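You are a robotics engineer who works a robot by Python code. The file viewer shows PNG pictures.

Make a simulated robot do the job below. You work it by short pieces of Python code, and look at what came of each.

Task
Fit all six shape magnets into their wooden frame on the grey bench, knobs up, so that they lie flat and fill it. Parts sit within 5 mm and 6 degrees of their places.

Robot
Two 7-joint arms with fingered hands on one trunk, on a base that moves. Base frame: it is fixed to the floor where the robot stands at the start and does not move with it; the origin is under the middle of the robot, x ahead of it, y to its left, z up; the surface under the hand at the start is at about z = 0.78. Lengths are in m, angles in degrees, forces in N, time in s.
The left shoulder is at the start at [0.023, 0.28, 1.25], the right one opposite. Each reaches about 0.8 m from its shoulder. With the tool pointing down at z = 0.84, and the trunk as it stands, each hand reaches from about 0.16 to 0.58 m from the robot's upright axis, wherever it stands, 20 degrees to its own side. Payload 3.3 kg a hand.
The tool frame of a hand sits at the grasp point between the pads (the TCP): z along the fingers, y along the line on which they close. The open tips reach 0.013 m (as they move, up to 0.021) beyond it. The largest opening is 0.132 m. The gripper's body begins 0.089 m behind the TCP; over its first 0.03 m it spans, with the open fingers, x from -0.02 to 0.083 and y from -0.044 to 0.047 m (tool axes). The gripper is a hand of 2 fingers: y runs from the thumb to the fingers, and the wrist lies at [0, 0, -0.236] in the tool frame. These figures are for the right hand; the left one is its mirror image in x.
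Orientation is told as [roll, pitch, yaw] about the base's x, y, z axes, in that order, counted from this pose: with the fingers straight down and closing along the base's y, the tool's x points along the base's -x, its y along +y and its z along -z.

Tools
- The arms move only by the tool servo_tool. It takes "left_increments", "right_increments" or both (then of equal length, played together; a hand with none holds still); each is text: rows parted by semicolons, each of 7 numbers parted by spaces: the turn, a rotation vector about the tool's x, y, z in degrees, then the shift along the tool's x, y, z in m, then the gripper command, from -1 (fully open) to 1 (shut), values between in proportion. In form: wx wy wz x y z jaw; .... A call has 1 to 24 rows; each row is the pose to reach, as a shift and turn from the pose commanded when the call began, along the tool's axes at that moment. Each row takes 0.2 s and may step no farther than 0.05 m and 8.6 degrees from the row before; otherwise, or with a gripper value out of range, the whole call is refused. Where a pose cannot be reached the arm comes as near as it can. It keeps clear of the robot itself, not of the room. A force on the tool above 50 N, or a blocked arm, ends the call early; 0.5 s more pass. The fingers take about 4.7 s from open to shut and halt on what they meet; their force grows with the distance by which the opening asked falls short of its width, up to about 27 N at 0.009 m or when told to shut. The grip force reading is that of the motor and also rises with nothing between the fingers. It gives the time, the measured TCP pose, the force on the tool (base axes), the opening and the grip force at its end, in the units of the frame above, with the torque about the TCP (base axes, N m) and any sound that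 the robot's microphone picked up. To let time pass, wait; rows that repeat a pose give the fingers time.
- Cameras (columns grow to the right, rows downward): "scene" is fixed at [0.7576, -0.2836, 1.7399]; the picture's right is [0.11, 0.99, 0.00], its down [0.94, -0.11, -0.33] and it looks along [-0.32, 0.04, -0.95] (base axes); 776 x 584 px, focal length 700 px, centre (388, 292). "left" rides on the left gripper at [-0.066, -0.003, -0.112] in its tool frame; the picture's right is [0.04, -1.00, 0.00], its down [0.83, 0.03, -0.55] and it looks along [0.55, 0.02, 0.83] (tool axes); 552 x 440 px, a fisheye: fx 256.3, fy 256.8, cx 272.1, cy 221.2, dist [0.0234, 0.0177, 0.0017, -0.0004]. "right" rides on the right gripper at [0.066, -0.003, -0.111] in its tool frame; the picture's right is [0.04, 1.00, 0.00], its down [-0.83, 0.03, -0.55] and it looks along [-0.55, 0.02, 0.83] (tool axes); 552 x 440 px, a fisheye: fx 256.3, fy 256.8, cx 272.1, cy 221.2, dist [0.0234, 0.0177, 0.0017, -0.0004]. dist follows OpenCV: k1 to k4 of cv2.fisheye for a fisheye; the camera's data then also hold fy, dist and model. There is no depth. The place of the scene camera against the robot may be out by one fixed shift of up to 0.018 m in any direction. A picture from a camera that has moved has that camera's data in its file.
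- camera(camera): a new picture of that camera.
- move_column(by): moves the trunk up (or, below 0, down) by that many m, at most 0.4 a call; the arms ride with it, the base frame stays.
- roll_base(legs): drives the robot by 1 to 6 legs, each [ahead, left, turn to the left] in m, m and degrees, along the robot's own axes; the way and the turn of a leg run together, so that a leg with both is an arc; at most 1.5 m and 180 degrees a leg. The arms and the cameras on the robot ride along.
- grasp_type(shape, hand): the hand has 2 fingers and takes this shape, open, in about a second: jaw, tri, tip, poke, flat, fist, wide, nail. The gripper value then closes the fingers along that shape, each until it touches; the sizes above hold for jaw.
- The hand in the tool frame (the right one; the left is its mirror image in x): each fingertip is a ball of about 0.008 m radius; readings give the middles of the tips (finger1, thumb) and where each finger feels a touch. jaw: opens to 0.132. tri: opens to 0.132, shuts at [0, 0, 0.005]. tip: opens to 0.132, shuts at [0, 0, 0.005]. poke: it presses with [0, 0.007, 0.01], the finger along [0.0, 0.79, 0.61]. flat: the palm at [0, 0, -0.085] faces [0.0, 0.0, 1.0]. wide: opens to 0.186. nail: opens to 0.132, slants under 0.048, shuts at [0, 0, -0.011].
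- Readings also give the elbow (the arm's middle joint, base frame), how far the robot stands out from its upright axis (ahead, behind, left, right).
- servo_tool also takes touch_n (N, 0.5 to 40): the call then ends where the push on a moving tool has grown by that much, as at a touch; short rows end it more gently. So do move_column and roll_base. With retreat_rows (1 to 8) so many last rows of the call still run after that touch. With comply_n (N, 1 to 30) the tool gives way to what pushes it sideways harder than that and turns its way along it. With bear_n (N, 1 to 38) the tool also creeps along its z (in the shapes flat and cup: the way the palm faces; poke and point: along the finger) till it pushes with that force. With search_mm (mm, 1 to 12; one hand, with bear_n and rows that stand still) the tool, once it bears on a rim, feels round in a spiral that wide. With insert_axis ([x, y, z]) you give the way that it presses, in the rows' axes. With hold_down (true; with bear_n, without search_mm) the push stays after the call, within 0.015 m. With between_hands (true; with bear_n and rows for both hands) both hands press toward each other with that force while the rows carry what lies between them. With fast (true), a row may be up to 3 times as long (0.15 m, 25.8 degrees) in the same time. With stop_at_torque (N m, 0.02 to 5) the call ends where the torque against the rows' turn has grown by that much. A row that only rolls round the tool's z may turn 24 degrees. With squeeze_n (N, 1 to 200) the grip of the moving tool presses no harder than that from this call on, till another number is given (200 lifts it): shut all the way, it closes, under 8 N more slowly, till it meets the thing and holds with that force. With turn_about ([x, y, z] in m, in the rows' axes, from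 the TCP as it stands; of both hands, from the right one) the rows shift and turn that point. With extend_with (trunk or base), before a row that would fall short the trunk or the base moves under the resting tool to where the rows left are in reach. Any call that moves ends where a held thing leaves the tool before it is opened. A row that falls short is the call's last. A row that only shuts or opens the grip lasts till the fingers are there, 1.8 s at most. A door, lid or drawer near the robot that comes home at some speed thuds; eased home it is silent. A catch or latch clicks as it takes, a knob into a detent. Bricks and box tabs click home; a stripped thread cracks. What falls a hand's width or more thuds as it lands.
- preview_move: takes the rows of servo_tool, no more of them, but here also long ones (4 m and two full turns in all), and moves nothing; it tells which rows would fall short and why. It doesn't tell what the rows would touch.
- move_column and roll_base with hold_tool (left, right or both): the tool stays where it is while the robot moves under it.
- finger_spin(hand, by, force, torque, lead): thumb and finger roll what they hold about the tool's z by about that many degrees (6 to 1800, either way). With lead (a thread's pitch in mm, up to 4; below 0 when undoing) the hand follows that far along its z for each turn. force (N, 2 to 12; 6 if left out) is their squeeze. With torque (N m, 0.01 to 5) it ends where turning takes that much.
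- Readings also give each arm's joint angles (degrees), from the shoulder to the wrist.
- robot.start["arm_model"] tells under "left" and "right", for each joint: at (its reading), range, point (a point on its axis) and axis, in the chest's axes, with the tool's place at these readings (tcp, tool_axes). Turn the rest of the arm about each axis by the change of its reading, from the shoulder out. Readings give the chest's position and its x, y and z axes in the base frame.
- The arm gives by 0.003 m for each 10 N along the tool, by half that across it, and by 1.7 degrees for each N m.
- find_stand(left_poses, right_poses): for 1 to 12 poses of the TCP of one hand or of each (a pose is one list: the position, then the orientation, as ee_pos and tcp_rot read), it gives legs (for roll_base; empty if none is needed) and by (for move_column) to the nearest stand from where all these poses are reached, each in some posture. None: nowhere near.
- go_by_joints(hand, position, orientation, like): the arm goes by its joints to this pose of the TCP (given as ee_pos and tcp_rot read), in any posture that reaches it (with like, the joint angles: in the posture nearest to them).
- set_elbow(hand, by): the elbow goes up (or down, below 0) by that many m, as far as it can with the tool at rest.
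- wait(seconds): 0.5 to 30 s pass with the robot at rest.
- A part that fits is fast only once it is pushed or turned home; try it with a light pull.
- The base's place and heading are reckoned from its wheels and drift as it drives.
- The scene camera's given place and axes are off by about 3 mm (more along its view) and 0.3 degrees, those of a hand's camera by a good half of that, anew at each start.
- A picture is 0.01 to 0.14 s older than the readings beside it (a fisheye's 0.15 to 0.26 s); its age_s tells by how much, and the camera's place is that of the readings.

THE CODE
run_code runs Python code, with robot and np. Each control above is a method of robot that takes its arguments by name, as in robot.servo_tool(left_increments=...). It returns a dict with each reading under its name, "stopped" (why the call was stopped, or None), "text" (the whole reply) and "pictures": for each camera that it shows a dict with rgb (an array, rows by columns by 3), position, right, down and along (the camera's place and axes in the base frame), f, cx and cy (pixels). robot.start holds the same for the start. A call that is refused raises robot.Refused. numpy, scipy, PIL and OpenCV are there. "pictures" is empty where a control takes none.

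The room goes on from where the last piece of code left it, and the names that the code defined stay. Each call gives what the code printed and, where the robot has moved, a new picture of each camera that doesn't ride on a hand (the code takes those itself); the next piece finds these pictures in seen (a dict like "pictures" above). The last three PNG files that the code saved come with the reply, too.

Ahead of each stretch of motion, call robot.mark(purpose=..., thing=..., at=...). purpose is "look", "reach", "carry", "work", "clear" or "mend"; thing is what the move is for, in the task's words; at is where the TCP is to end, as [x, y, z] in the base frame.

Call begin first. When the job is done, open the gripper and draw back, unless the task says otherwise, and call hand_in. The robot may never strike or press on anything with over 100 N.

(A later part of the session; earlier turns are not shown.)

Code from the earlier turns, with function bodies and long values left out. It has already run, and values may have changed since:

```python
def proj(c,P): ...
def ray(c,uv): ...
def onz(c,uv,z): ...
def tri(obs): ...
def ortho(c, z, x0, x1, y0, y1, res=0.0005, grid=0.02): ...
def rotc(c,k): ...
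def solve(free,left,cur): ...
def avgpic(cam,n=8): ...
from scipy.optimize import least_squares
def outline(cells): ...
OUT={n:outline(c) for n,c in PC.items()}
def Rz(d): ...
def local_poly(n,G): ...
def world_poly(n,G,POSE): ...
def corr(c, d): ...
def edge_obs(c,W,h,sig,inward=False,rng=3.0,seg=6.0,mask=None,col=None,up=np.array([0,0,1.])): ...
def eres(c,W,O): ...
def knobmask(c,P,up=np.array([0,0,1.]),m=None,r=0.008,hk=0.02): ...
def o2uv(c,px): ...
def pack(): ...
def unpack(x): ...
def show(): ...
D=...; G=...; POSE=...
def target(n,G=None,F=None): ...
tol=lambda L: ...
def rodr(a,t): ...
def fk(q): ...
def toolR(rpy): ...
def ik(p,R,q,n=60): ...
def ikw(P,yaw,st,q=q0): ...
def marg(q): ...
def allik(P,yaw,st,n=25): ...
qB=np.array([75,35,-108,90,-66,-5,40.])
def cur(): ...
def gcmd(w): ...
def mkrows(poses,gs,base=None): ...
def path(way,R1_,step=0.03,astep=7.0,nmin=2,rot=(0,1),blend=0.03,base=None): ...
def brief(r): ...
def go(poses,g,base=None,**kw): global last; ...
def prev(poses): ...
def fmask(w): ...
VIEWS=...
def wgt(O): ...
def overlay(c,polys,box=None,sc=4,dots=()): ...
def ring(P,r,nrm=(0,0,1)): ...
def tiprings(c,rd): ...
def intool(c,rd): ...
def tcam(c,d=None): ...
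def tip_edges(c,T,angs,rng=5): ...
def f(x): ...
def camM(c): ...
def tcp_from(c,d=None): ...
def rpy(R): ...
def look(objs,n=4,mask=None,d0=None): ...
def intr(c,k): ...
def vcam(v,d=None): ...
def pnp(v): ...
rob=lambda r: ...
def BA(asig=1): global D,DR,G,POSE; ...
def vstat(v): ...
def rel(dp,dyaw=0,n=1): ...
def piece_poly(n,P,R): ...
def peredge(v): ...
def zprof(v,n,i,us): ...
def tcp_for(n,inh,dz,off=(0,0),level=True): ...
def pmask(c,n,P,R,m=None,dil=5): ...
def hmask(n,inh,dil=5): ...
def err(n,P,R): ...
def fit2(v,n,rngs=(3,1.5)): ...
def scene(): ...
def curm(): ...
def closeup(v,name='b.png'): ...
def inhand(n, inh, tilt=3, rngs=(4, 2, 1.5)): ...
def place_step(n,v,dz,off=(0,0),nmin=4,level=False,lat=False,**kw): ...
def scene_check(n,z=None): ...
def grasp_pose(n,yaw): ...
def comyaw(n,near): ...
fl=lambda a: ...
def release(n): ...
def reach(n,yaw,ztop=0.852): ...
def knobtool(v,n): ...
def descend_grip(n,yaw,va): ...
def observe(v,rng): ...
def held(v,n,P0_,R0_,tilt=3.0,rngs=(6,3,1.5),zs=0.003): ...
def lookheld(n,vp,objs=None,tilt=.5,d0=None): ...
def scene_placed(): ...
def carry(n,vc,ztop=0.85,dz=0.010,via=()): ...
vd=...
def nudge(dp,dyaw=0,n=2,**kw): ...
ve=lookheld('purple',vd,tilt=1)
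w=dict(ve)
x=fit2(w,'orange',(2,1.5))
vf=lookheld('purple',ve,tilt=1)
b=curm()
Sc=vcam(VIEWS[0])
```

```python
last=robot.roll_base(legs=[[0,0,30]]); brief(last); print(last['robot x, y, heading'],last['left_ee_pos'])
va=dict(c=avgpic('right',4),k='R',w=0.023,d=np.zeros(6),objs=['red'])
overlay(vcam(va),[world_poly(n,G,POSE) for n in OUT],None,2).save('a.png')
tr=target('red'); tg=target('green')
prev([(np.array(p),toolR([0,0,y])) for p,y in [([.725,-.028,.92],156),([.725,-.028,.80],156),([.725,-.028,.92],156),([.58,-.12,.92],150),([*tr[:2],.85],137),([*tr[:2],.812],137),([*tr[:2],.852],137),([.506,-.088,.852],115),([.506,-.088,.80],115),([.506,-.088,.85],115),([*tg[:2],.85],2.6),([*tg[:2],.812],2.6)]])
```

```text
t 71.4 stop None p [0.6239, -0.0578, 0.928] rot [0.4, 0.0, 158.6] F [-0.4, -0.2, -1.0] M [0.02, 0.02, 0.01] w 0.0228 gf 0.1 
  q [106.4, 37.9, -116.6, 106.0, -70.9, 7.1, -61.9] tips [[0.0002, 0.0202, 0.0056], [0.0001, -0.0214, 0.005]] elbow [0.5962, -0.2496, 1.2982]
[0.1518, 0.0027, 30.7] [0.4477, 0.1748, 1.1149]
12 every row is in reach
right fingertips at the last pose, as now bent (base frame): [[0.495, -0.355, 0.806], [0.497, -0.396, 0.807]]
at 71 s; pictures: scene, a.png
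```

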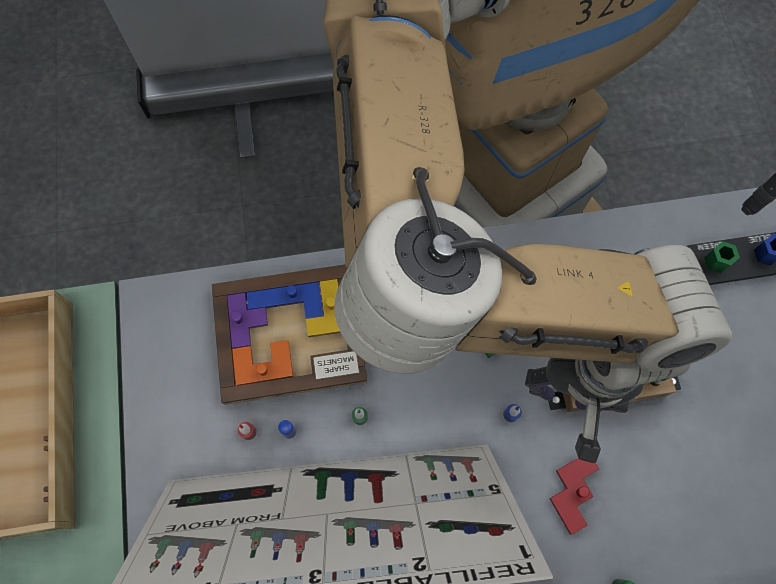

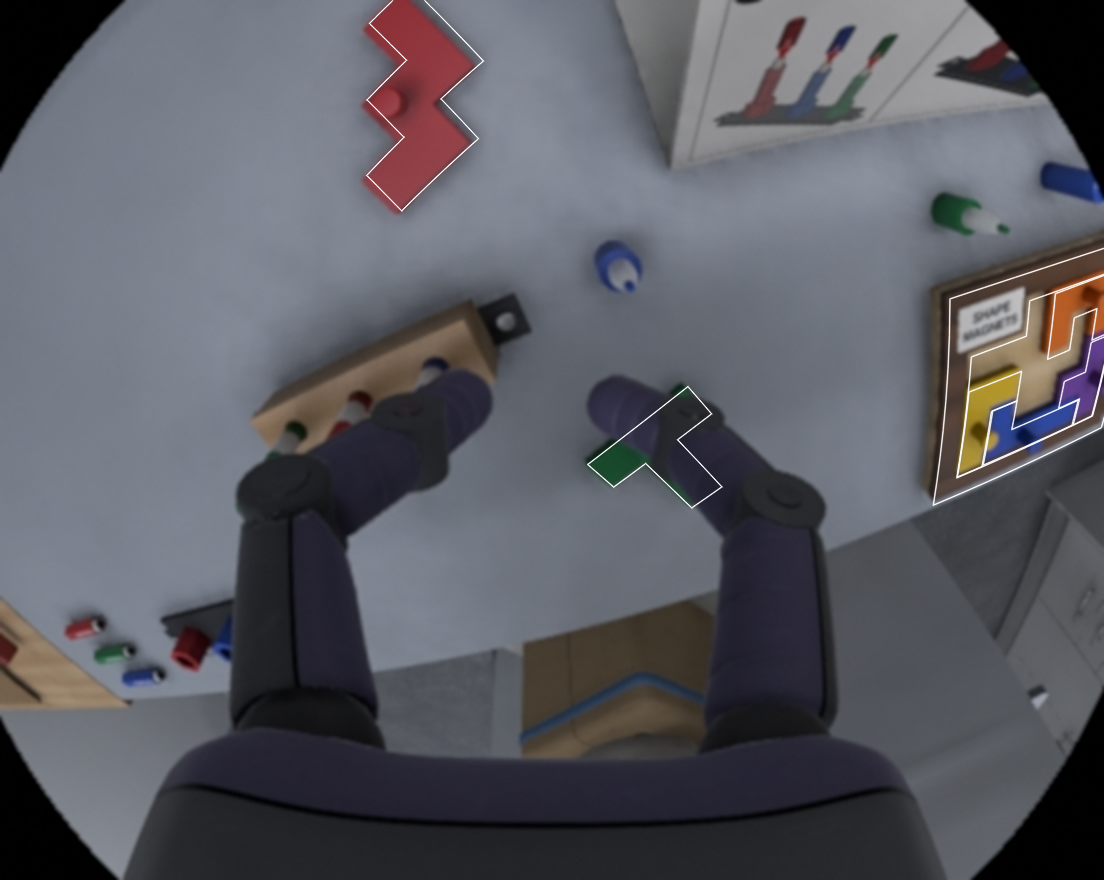

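```python
YW=comyaw('red',156); p1,R1_=grasp_pose('red',YW); OFF=np.array([0.0,-0.002,0.001]); b=curm()
pp=path([[*p1[:2],0.90],[*p1[:2],0.827]],R1_,base=b,step=0.03,blend=0.04)
go(pp+pp[-1:],gcmd(0.024),base=b)
va=look(['red','green'],d0=np.zeros(6)); knobtool(va,'red'); print(va['d'])
overlay(vcam(va),[world_poly(n,G,POSE) for n in OUT],None,2).save('a.png')
```

```text
t 73.7 stop None p [0.7267, -0.0254, 0.8251] rot [0.2, 0.0, 156.2] F [-0.1, 0.1, 0.5] M [0.02, 0.0, 0.03] w 0.0228 gf 0.0 
  q [89.2, 20.8, -124.5, 56.0, -59.1, 17.2, -85.4] tips [[0.0002, 0.0202, 0.0056], [0.0001, -0.0214, 0.005]] elbow [0.5915, -0.1612, 1.2193]
   right joints allow a turn about the tool's z of [290.0, -100.0]
vis [ 0.7258 -0.0242  0.8227] [  5.5855   0.617  157.4503] camread [ 0.7272 -0.0253  0.826 ] [  0.1563   0.0347 156.2276] red:27 0.09/0.48
knob base in tool [ 0.0021 -0.0008  0.0349]
[-0.0126  0.0004  0.0042  0.4135  5.1946  2.0193]
at 74 s; pictures: scene, a.png
```

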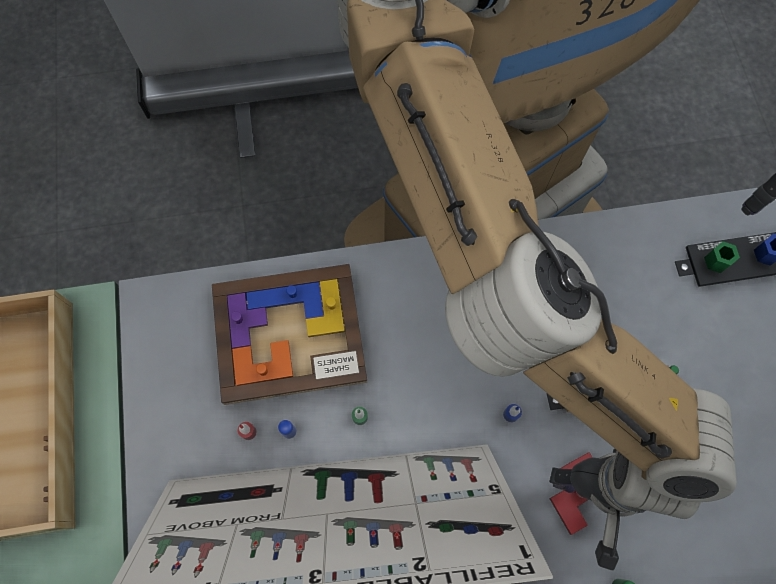

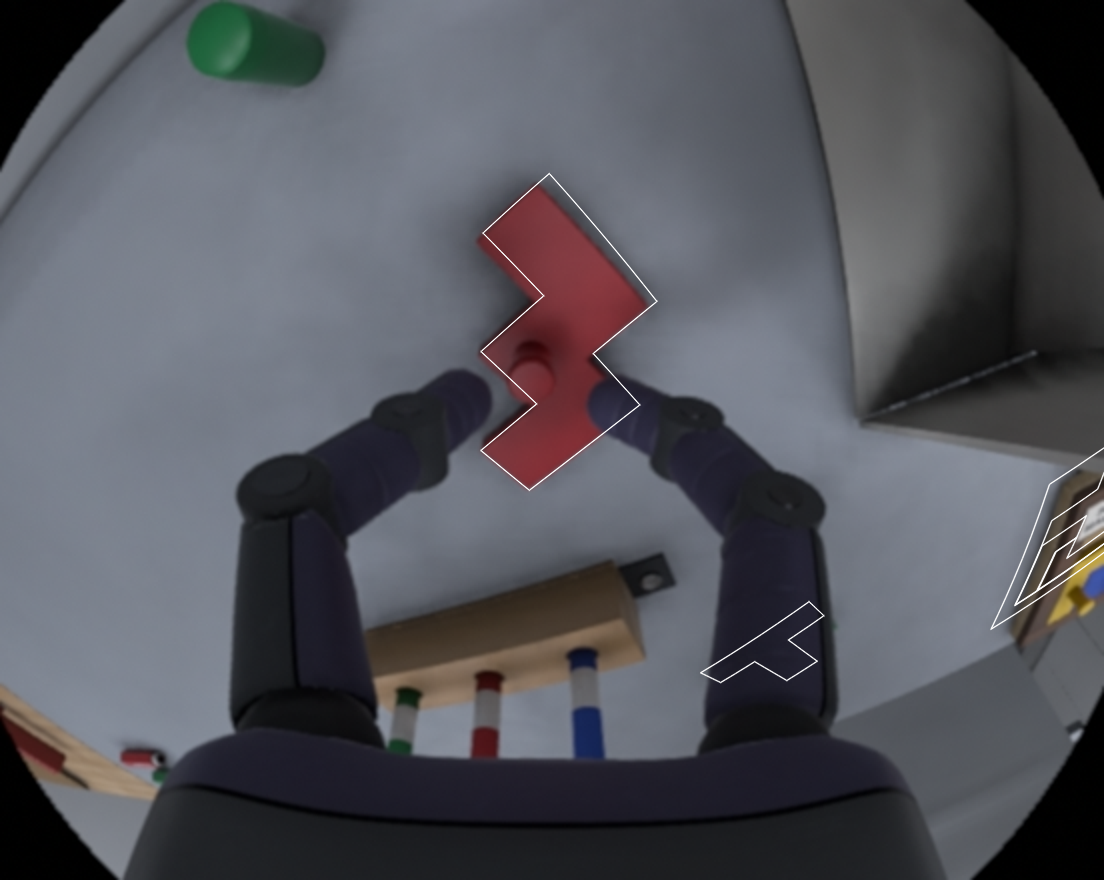

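```python
def pnp(v,rs=.7):
    f=lambda d: np.r_[np.concatenate([rob(eres(vcam(v,d),world_poly(n,G,POSE),O)*wgt(O)) for n,O in v['E']]),d/np.array([.005]*3+[rs]*3)]
    v['d']=least_squares(f,v['d'],x_scale=[.001]*3+[.2]*3).x
def look(objs,n=4,mask=None,d0=None):
    v=dict(c=avgpic('right',n),k='R',st=1,objs=objs,w=last['right_gripper_width'],d=d0.copy(),B=1,rd=last)
    if mask is not None: v['mask']=mask
    for rng,rs in ((6,.1),(5,.2),(3,.5),(1.5,.5)): observe(v,rng); pnp(v,rs)
    p,R=tcp_from(vcam(v)); p2,R2_=tcp_from(corr(v['c'],np.zeros(6)),np.zeros(6))
    print('vis',p,rpy(R),'camread',p2,rpy(R2_),vstat(v))
    v['tcp']=(p,R); return v
va=look(['red'],d0=np.array([.003,0,0,0,0,0])); knobtool(va,'red'); print(va['d'])
overlay(vcam(va),[world_poly(n,G,POSE) for n in OUT],None,2).save('a.png')
vs=scene_placed()
overlay(vcam(vs),[],(205,258,375,410),7).save('b.png')
```

```text
vis [ 0.7271 -0.0301  0.8266] [  0.3829   0.2128 155.8034] camread [ 0.7272 -0.0253  0.826 ] [  0.1563   0.0347 156.2276] red:31 0.02/0.09
knob base in tool [-0.0013 -0.0026  0.0386]
[ 0.0046 -0.0007 -0.0014  0.1654 -0.0398  0.4842]
yellow [ 0.4413 -0.3252 92.4293  0.8003] change [0.0001 0.0002 0.0293 0.    ] yel:5 0.00/0.01
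ERR yellow mm [-0.38  0.67  0.  ] deg [ 0.    0.   -0.21]
blue [  0.4181  -0.3786 -87.6281   0.8003] change [-0.0001 -0.0001  0.1219  0.    ] blu:3 -0.00/0.01
ERR blue mm [0.07 0.41 0.  ] deg [ 0.    0.   -0.26]
orange [ 0.5243 -0.4258 93.5311  0.8003] change [-0.0001  0.0001  0.1311  0.    ] ora:6 -0.05/0.05
ERR orange mm [-0.09  0.4   0.  ] deg [0.  0.  0.9]
purple [ 0.4475 -0.4562 93.0617  0.8003] change [ 0.0005 -0.0005  0.3617  0.    ] pur:3 -0.00/0.01
ERR purple mm [-0.14 -0.41  0.  ] deg [0.   0.   0.43]
frame [ 0.4707 -0.3895  2.6658] change [0.     0.0002 0.0314] fin:5 -0.11/0.10 fou:57 0.02/0.16
at 74 s; pictures: a.png, b.png
```

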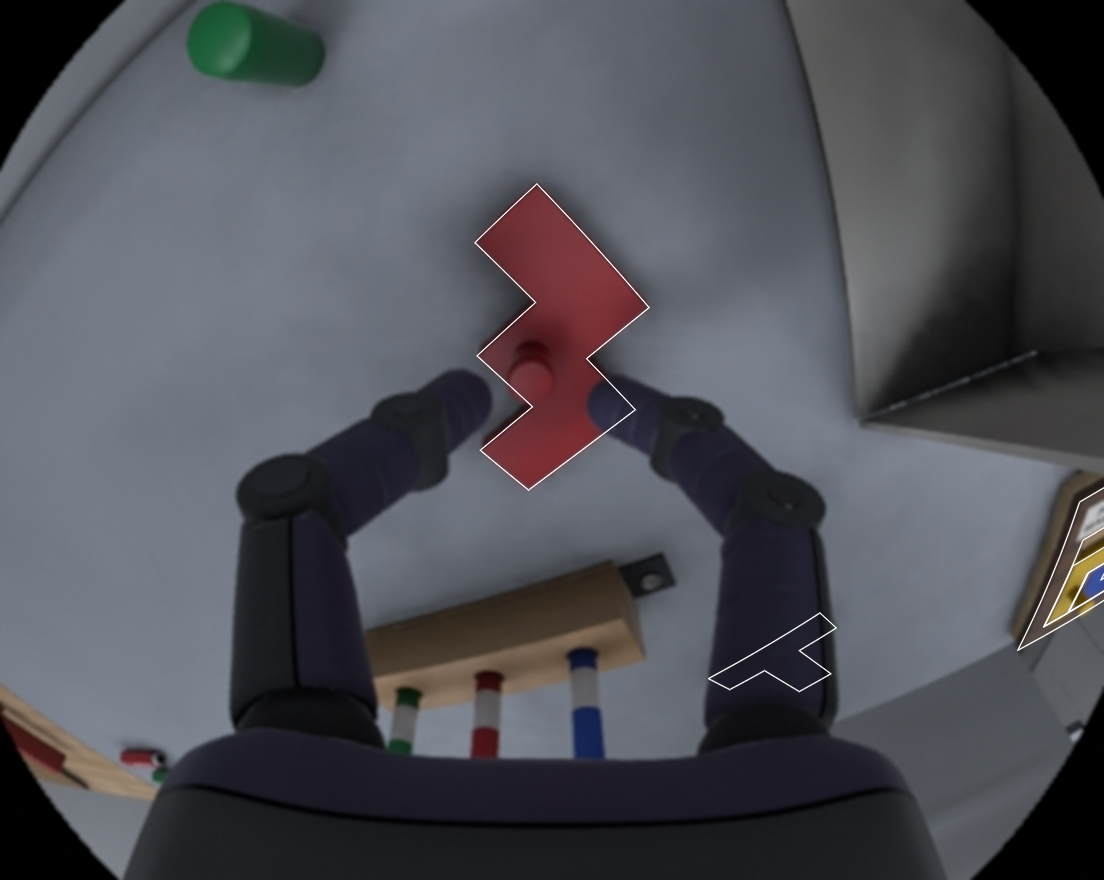

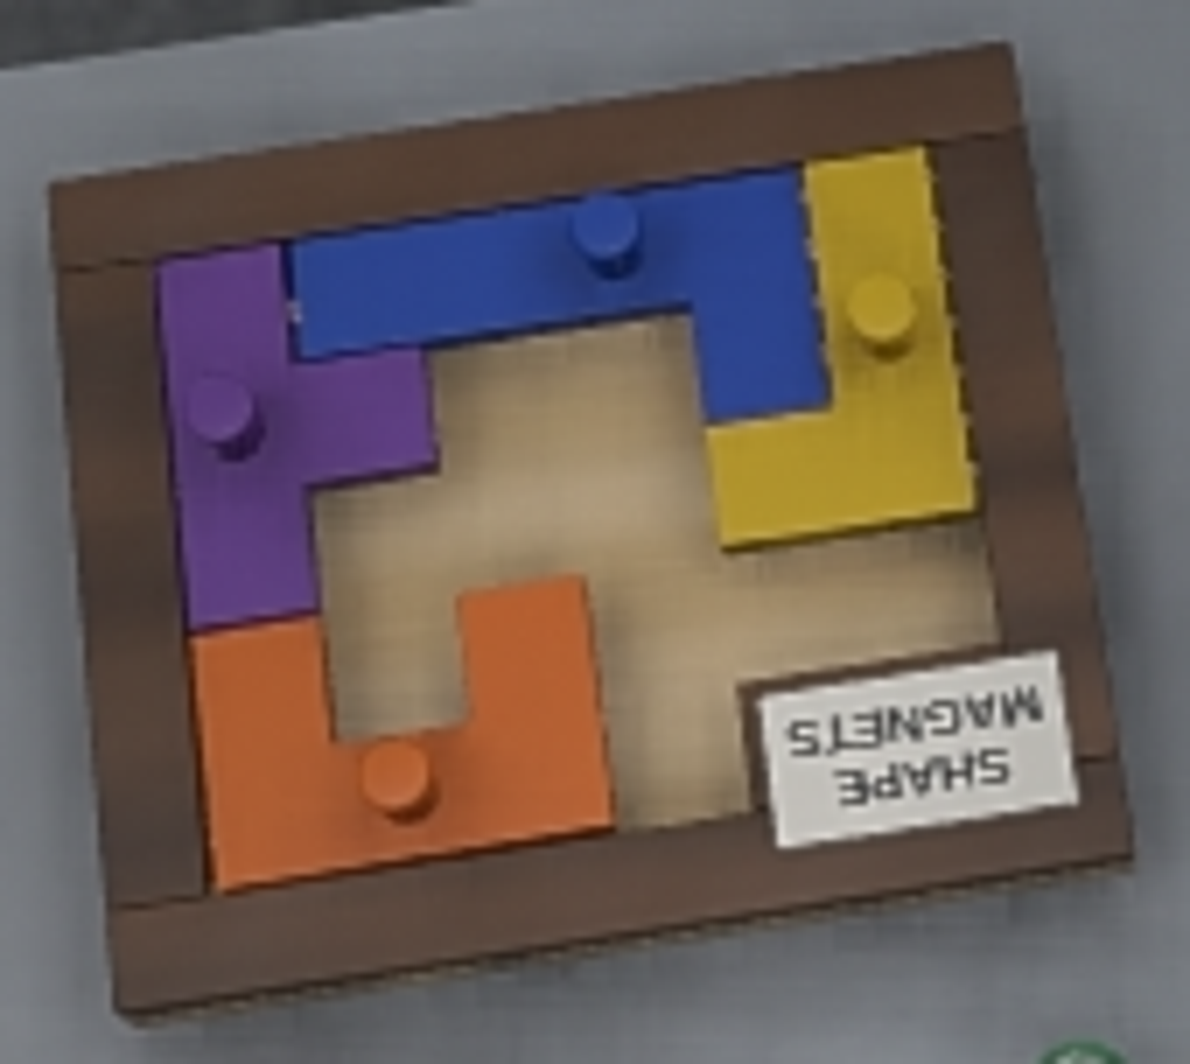

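```python
POSE['purple']=[0.4473,-0.4561,92.95,G['zf']]; POSE['orange']=[0.52435,-0.42585,93.45,G['zf']]
def descend_grip(n,yaw,va):
    b=va['tcp']; p1,R1_=grasp_pose(n,yaw); pp=path([p1],R1_,base=b,step=0.01,nmin=4)
    go(pp+pp[-1:],gcmd(0.024),base=b)
    v=look(va['objs'],d0=va['d']); held(v,n,np.r_[POSE[n][:2],G['zp']],Rz(POSE[n][2]),tilt=.1,rngs=(2,1.5))
    k=v['inh'][0]
    if 0.0002<k[0]<0.002 and abs(k[1])<0.003 and 0.0145<k[2]<0.0172:
        go(rel([0,0,0]),1,squeeze_n=4); w=inhand(n,v['inh'],tilt=1); closeup(w); return v,w
    closeup(v); return v,None
ZG=0.0163
vb,vc=descend_grip('red',YW,va)
```

```text
t 74.9 stop None p [0.7248, -0.0219, 0.8029] rot [-0.1, -0.4, 156.6] F [-0.5, -0.1, -0.5] M [-0.01, 0.02, 0.0] w 0.0228 gf 0.0 
  q [85.7, 18.7, -125.4, 51.4, -56.5, 18.1, -86.7] tips [[0.0002, 0.0202, 0.0056], [0.0001, -0.0214, 0.005]] elbow [0.5894, -0.1496, 1.2042]
   right_touch [[0.003, 0.0186, 0.0147], None]
   right joints allow a turn about the tool's z of [300.0, -100.0]
vis [ 0.7259 -0.0262  0.8045] [  0.2255  -0.2447 156.3779] camread [ 0.7251 -0.0216  0.8039] [ -0.0271  -0.3871 156.8003] red:37 0.01/0.11
red n 51 0.06/0.18 in tool [0.0016 0.0008 0.0166] [   0.0034   -0.3158 -135.077 ]
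t 75.9 stop None p [0.725, -0.0224, 0.8031] rot [-0.1, -0.3, 156.7] F [-0.7, 0.8, -0.1] M [-0.02, 0.04, 0.05] w 0.0076 gf 3.9 
  q [85.8, 18.8, -125.4, 51.6, -56.5, 18.0, -86.7] tips [[0.0003, 0.0122, 0.0049], [0.0005, -0.0132, 0.0047]] elbow [0.5894, -0.1496, 1.2042]
   left_mean force [0.4, -0.07, 0.05]
   right_mean force [-0.11, -0.27, 0.37]
   right_touch [[0.0003, 0.0059, 0.0046], [0.0011, -0.0072, 0.0038]]
   right joints allow a turn about the tool's z of [300.0, -100.0]
red n 52 -0.01/0.22 in tool [0.0016 0.0009 0.0167] [  -0.0663    0.1349 -135.2298]
at 76 s; pictures: scene, b.png
```

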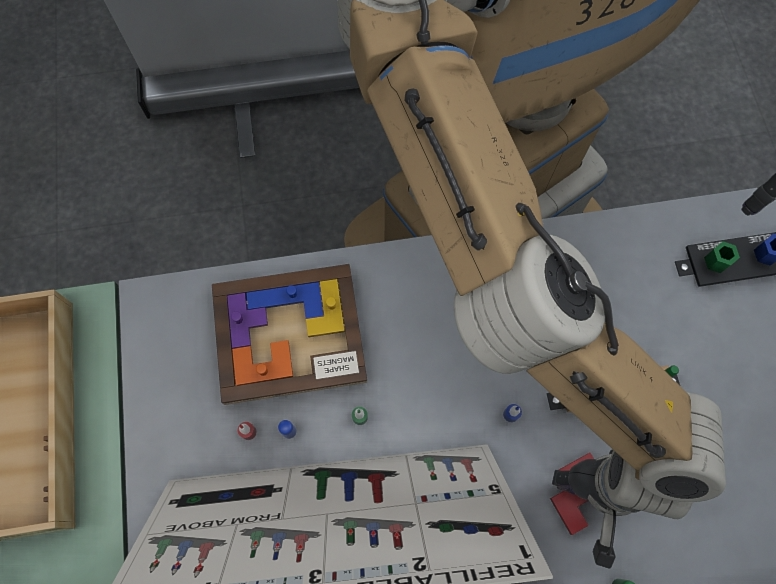

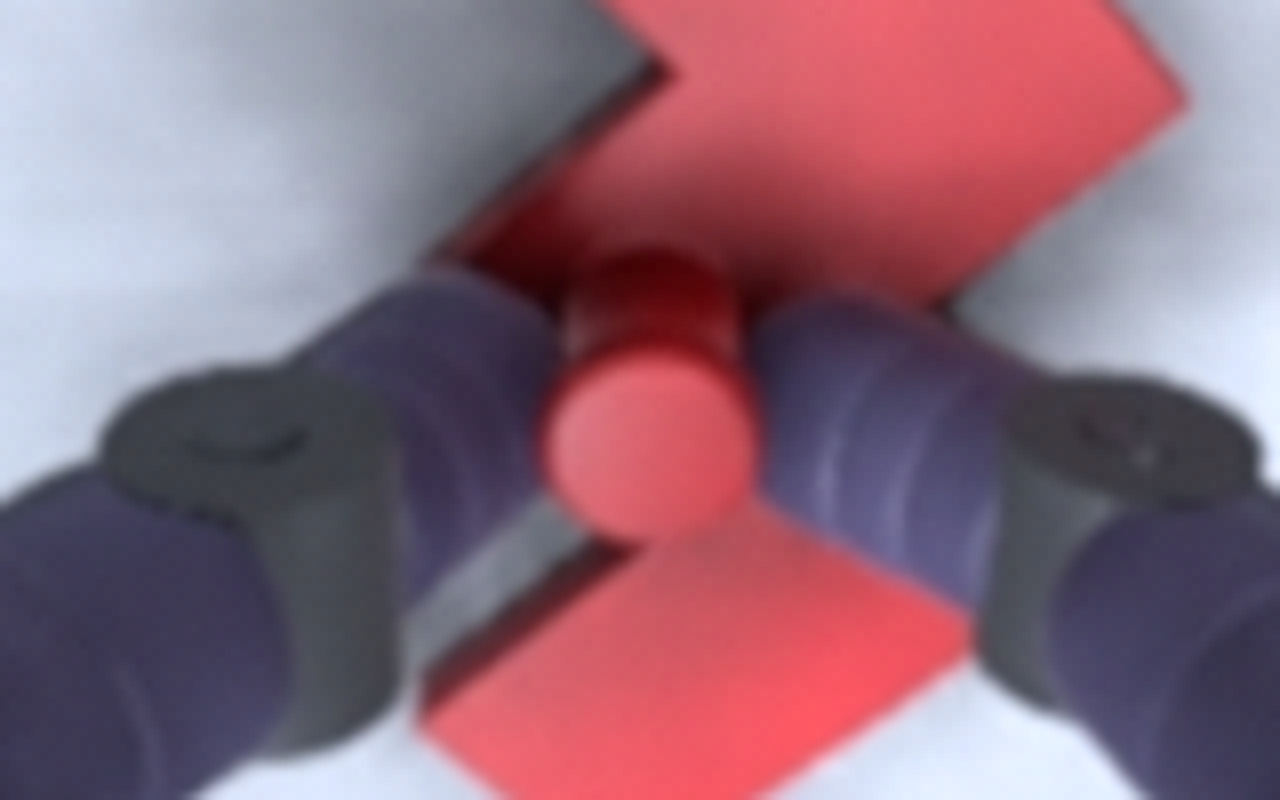

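```python
OFF=np.array([-0.001,-0.002,0.001])
p1,R1_=tcp_for('red',vc['inh'],0.010,level=False); b=curm()
robot.mark(purpose='carry',thing='red shape magnet',at=fl(p1-[0,0,0.01]))
pp=path([[*b[0][:2],0.88],[0.59,-0.115,0.88],[*p1[:2],0.855],p1],Rz(0.3)@R1_,base=b,rot=(0.3,0.9),step=0.028,blend=0.025); print(len(pp))
go(pp+pp[-1:]*(len(pp)<24),1,base=b)
if last['stopped'] is None:
    c_=corr(avgpic('right',1),D['R']); d0=np.r_[camM(c_).T@OFF,0,0,0]
    vd=lookheld('red',vc,tilt=1.5,d0=d0)
```

```text
22
t 80.7 stop None p [0.4712, -0.3995, 0.8253] rot [-0.1, 0.1, 138.1] F [-0.7, 0.0, -0.2] M [-0.02, -0.02, -0.02] w 0.0085 gf 3.8 
  q [90.3, 118.2, -124.9, 127.5, -60.3, -20.7, -104.2] tips [[0.0003, 0.0122, 0.0049], [0.0012, -0.0115, 0.0037]] elbow [0.3449, -0.5193, 1.2316]
   right_touch [[0.0008, 0.0058, 0.0049], [0.0015, -0.0074, 0.0052]]
   right joints allow a turn about the tool's z of [280.0, -70.0]
vis [ 0.4695 -0.4003  0.8281] [  0.0139   0.0056 137.4697] camread [ 0.4711 -0.3991  0.8246] [ -0.0348   0.0813 138.136 ] ora:10 0.01/0.15 gre:9 -0.04/0.22 fin:14 0.11/0.28 fou:87 -0.00/0.13
by earlier grip: ERR red mm [-1.15  0.63 11.02] deg [-0.09  0.14 -0.39]
red n 45 -0.08/0.24 in tool [0.0015 0.0005 0.0163] [   0.9615    1.6329 -135.21  ]
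ERR red mm [-1.    1.02 11.48] deg [ 0.87  1.68 -0.38]
at 81 s; pictures: scene, a.png
```

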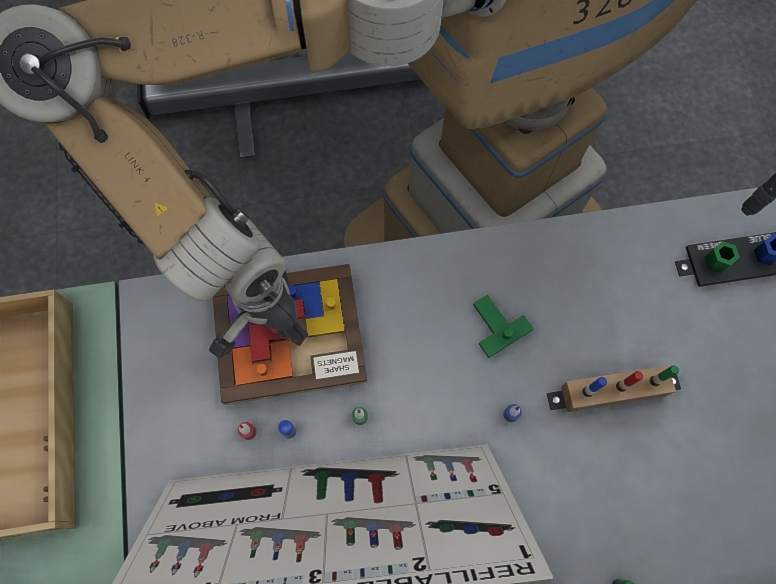

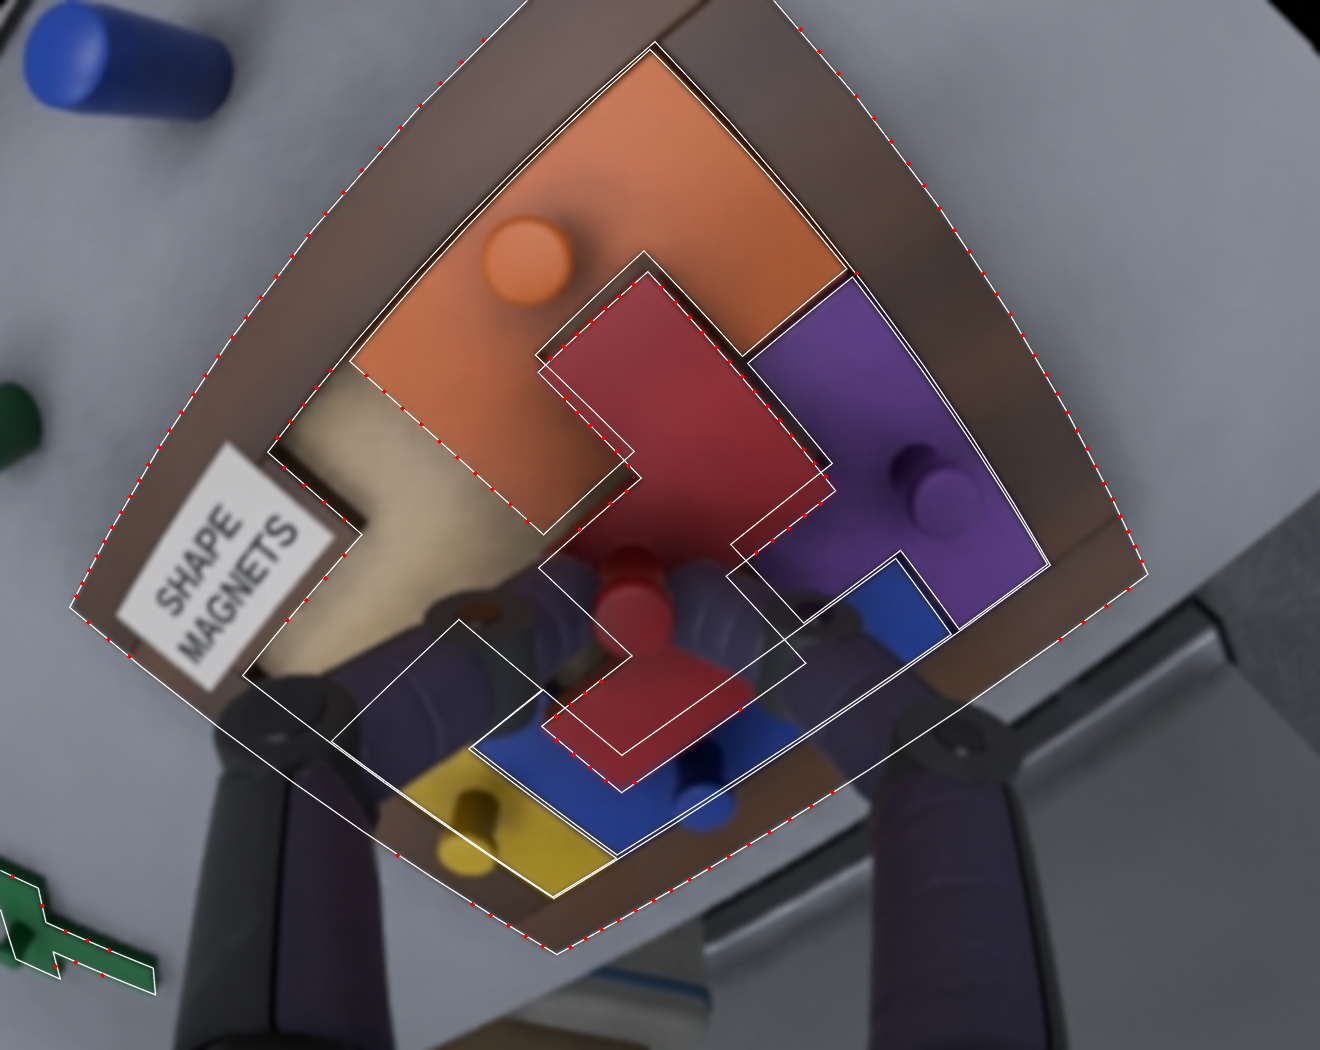

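```python
scene_check('red',vd['held'][0][2]+0.0008)
nudge([0.0005,-0.0008,-0.0035],0.45)
ve=lookheld('red',vd,tilt=1.5); scene_check('red',ve['held'][0][2]+0.0008)
```

```text
scene 9 ERR red mm [ 0.53  1.32 12.28] deg [0.   0.   0.31]
t 81.9 stop None p [0.4714, -0.3982, 0.8211] rot [-0.1, 0.1, 138.5] F [0.5, 0.1, -1.2] M [-0.03, -0.03, -0.02] w 0.0085 gf 3.9 
  q [90.5, 117.7, -125.9, 127.0, -59.4, -20.9, -104.9] tips [[0.0003, 0.0122, 0.0049], [0.0012, -0.0115, 0.0037]] elbow [0.343, -0.5185, 1.2296]
   right_touch [[0.0008, 0.006, 0.0047], [0.0015, -0.0074, 0.0051]]
   right joints allow a turn about the tool's z of [280.0, -60.0]
vis [ 0.4695 -0.401   0.8224] [  0.0499   0.0025 138.0218] camread [ 0.4715 -0.3992  0.8223] [  0.0296   0.0704 138.711 ] ora:9 0.02/0.18 gre:10 -0.09/0.22 fin:12 0.16/0.31 fou:86 0.00/0.13
by earlier grip: ERR red mm [-0.96  0.32  5.8 ] deg [0.85 1.71 0.18]
red n 44 0.11/0.25 in tool [0.0013 0.0005 0.0163] [   1.0888    1.3828 -135.2423]
ERR red mm [-1.03  0.41  5.79] deg [0.99 1.46 0.14]
scene 5 ERR red mm [0.07 1.56 6.59] deg [0.   0.   1.36]
at 82 s; pictures: scene, a.png
```

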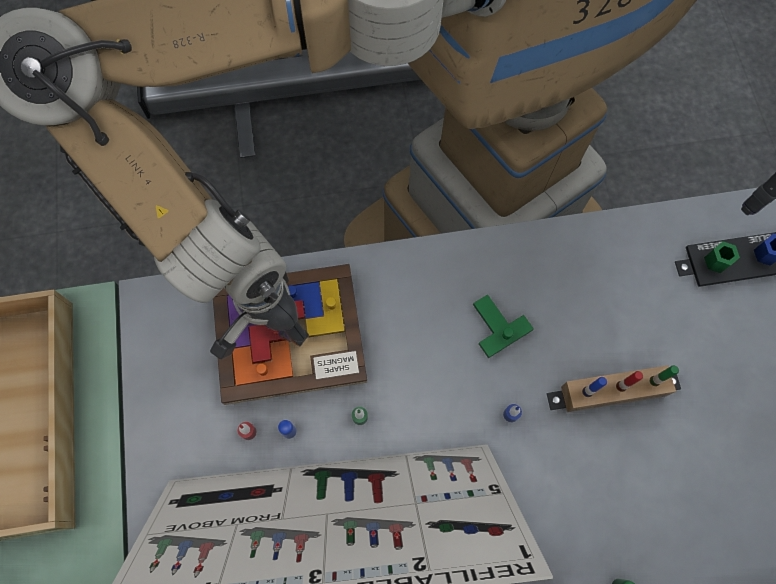

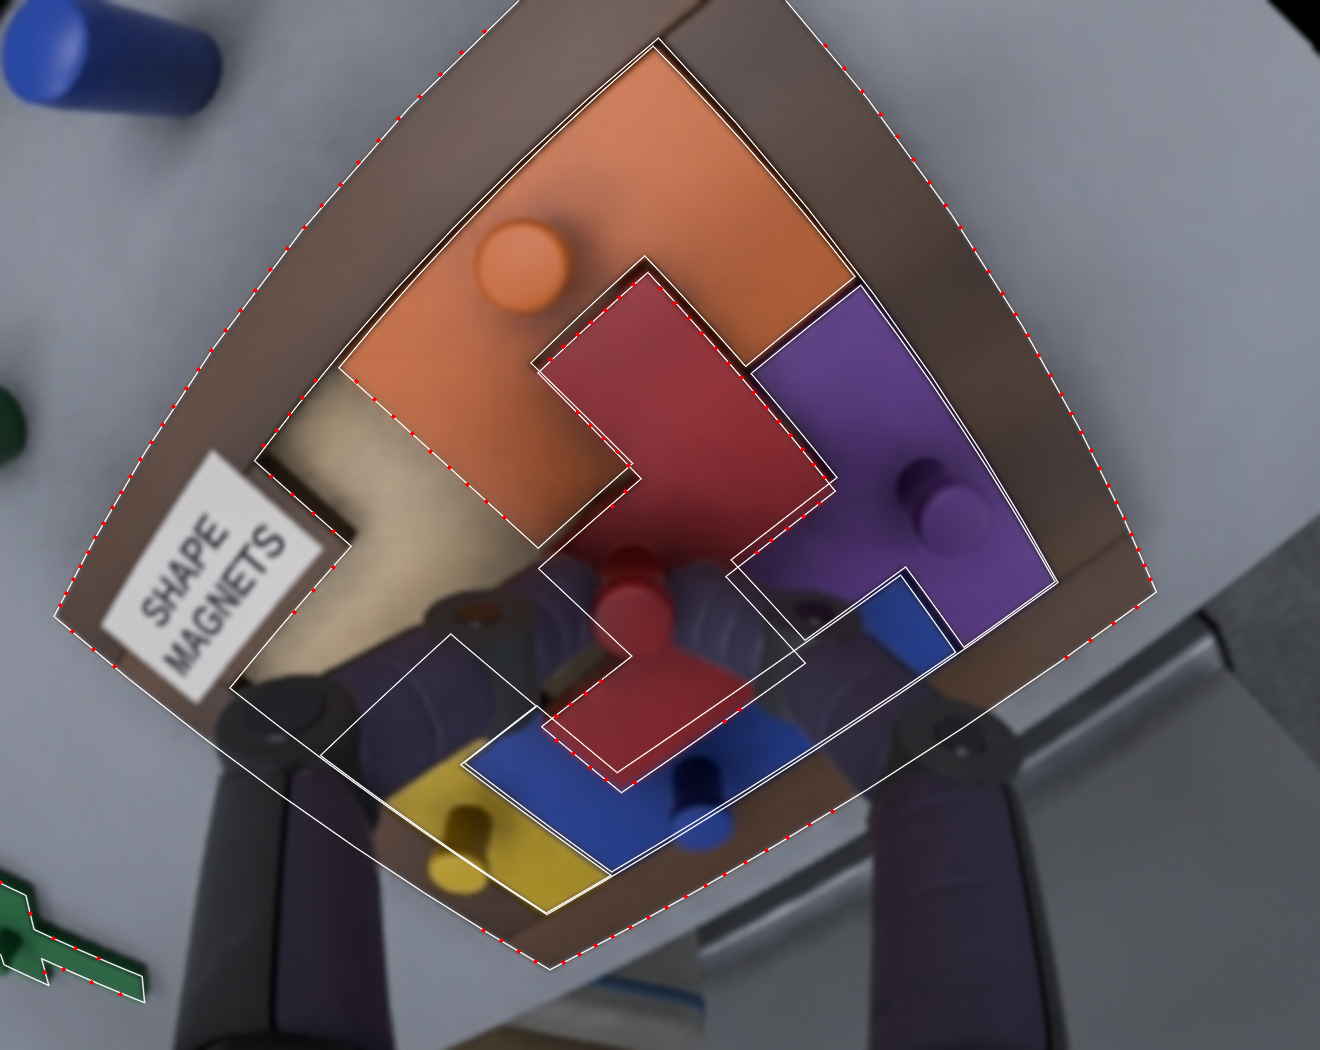

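```python
p,R=cur(); Rf=Rz(POSE['frame'][2])
pp=[(p+Rf@np.array(d),R) for d in [[.0004,-.0003,-.0005],[.0004,-.0003,-.003],[.0004,-.0003,-.0058],[.0004,-.0003,-.0058]]]
go(pp,1,touch_n=4)
vf=lookheld('red',ve,tilt=3); scene_check('red',vf['held'][0][2]+0.0005)
```

```text
t 83.0 stop None p [0.4722, -0.3987, 0.8159] rot [0.0, 0.1, 138.5] F [-0.3, -1.4, -0.8] M [-0.01, 0.05, -0.03] w 0.0085 gf 4.3 
  q [90.8, 116.9, -127.7, 125.9, -57.8, -21.2, -105.5] tips [[0.0003, 0.0122, 0.0049], [0.0012, -0.0115, 0.0037]] elbow [0.3505, -0.5205, 1.2301]
   right_touch [[0.0005, 0.006, 0.0048], [0.0008, -0.0077, 0.0053]]
   right joints allow a turn about the tool's z of [280.0, -60.0]
vis [ 0.4708 -0.4013  0.8162] [  0.094   -0.0203 137.9503] camread [ 0.4715 -0.3988  0.8151] [ -0.0122   0.0518 138.6845] ora:9 0.09/0.33 gre:11 -0.13/0.19 fin:12 0.40/0.30 fou:86 0.01/0.13
by earlier grip: ERR red mm [ 0.27  0.06 -0.4 ] deg [0.97 1.51 0.07]
red n 34 -0.26/0.47 in tool [0.0018 0.0013 0.0162] [   0.2612   -0.6128 -134.4565]
ERR red mm [ 0.03 -0.86 -0.27] deg [ 0.23 -0.52  0.86]
scene 6 ERR red mm [0.45 0.25 0.23] deg [ 0.    0.   -0.38]
at 83 s; pictures: scene, a.png
```

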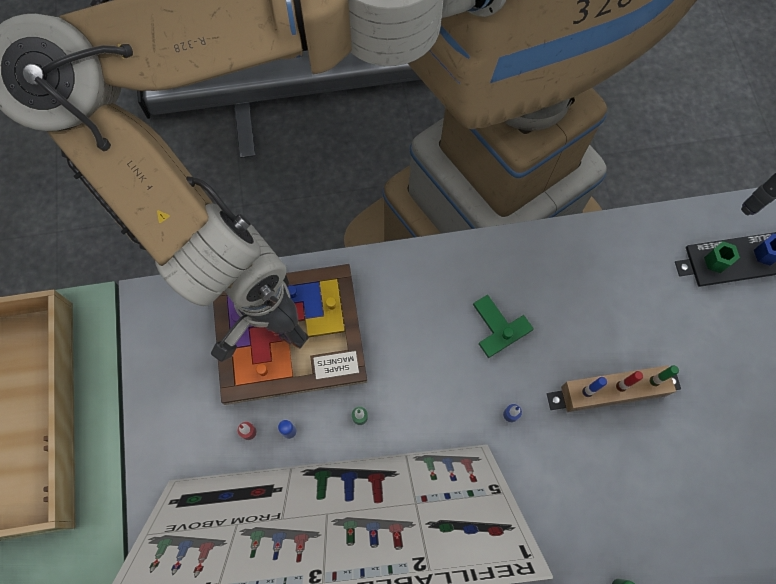

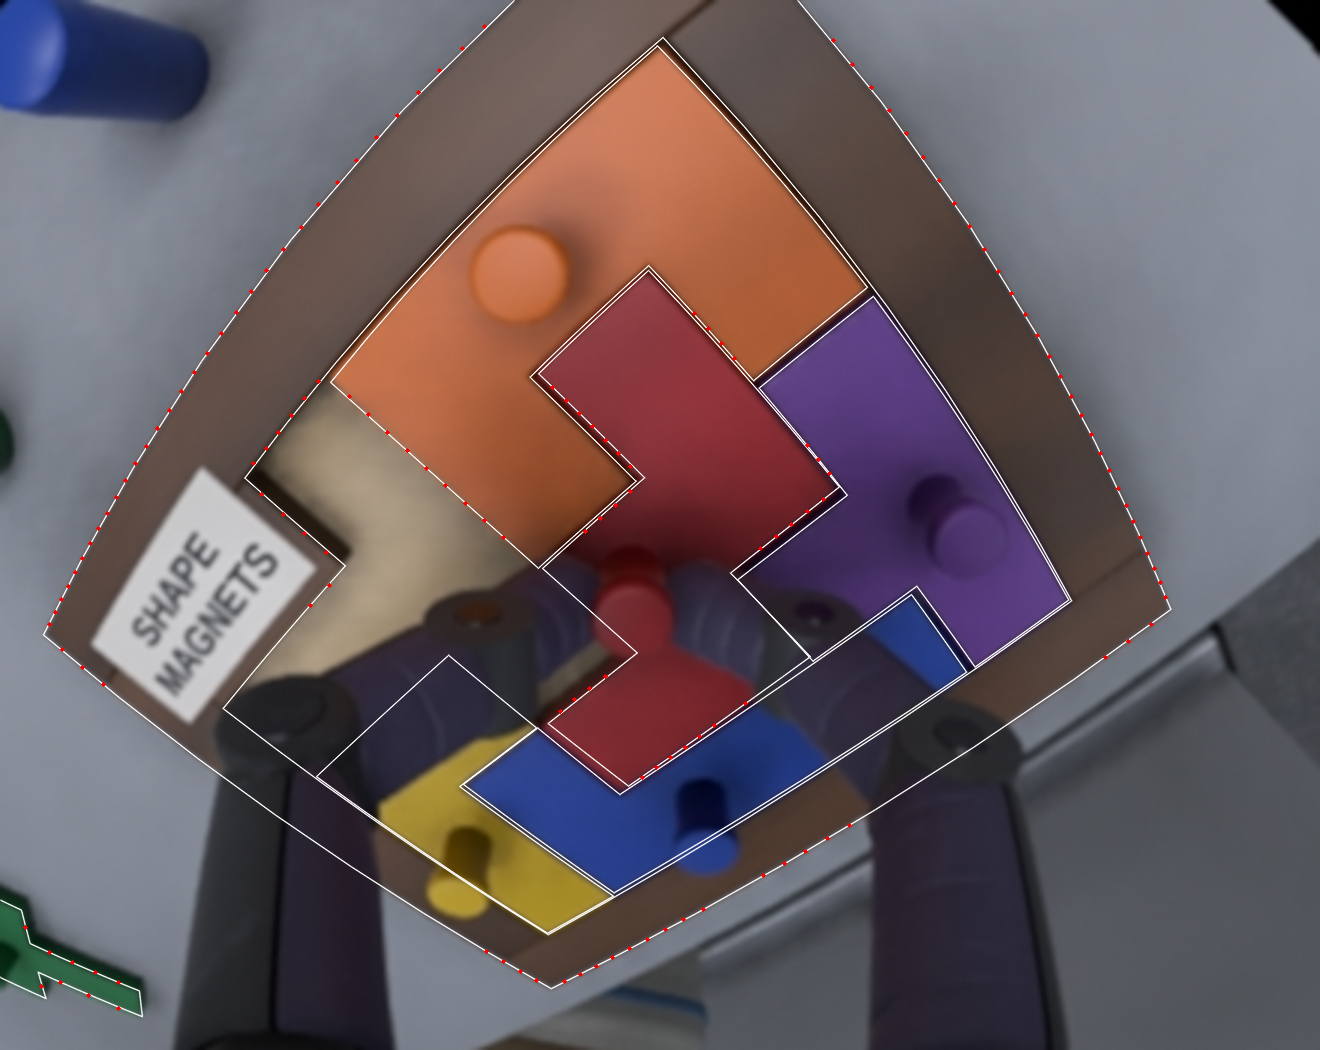

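```python
release('red')
POSE['red']=[*(target('red')+[0.0003,0,0]),G['zf']]
OFF=np.array([-0.0005,-0.003,0.001])
YW=comyaw('green',115); print(YW)
p1,R1_=grasp_pose('green',YW); b=curm()
robot.mark(purpose='reach',thing='green shape magnet',at=fl(p1))
pp=path([[*b[0][:2],0.853],[*p1[:2],0.853],[*p1[:2],0.826]],Rz(0.5)@R1_,base=b,rot=(0.08,0.95),step=0.035,blend=0.02)
go(pp+pp[-1:],gcmd(0.024),base=b)
c_=corr(avgpic('right',1),D['R']); d0=np.r_[camM(c_).T@OFF,0,0,0]
va=look(['green'],d0=d0); knobtool(va,'green')
overlay(vcam(va),[world_poly(n,G,POSE) for n in OUT],None,2).save('a.png')
vs=scene_placed()
overlay(vcam(vs),[],(205,258,375,410),7).save('b.png')
```

```text
t 84.3 stop None p [0.4724, -0.3989, 0.8154] rot [-0.1, 0.1, 138.5] F [0.2, -0.7, -0.4] M [-0.01, 0.01, 0.0] w 0.0226 gf 0.1 
  q [90.8, 116.8, -127.8, 125.7, -57.7, -21.2, -105.6] tips [[0.0001, 0.02, 0.0058], [-0.0003, -0.0199, 0.0052]] elbow [0.3511, -0.521, 1.2282]
   left_mean force [-0.23, 0.06, -0.03]
   right_mean force [-0.08, -0.14, -0.2]
   right joints allow a turn about the tool's z of [280.0, -60.0]
115.50496887981888
t 87.3 stop None p [0.5083, -0.0821, 0.8244] rot [-0.2, 0.0, 116.0] F [-0.8, -0.7, 0.3] M [0.01, -0.01, 0.01] w 0.0226 gf 0.1 
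  q [85.2, 37.1, -115.6, 124.2, -67.9, -20.0, -1.6] tips [[0.0001, 0.02, 0.0058], [-0.0003, -0.0199, 0.0052]] elbow [0.6007, -0.2437, 1.209]
   right joints allow a turn about the tool's z of [170.0, -170.0]
vis [ 0.509  -0.0857  0.8286] [  0.3924   0.2522 115.5356] camread [ 0.5074 -0.0814  0.8268] [ -0.1365  -0.0136 116.2174] gre:32 -0.05/0.18
knob base in tool [0.0012 0.0016 0.0407]
yellow [ 0.4413 -0.3254 92.4134  0.8003] change [ 0.0001 -0.      0.0134  0.    ] yel:5 0.00/0.01
ERR yellow mm [-0.4   0.49  0.  ] deg [ 0.    0.   -0.22]
blue need at least one array to concatenate
orange [ 0.5244 -0.4259 92.7421  0.8003] change [ 0.     -0.0001 -0.7079  0.    ] ora:3 0.00/0.02
ERR orange mm [-0.02  0.31  0.  ] deg [0.   0.   0.11]
purple need at least one array to concatenate
red [ 0.472  -0.4026  2.4111  0.8003] change [ 0.0005  0.     -0.2234  0.    ] red:1 -0.00/0.00
ERR red mm [ 0.8  -0.02  0.  ] deg [ 0.    0.   -0.22]
frame [ 0.4707 -0.3896  2.6598] change [0.     0.     0.0253] fin:6 -0.07/0.09 fou:54 0.15/0.30
at 87 s; pictures: scene, a.png, b.png
```

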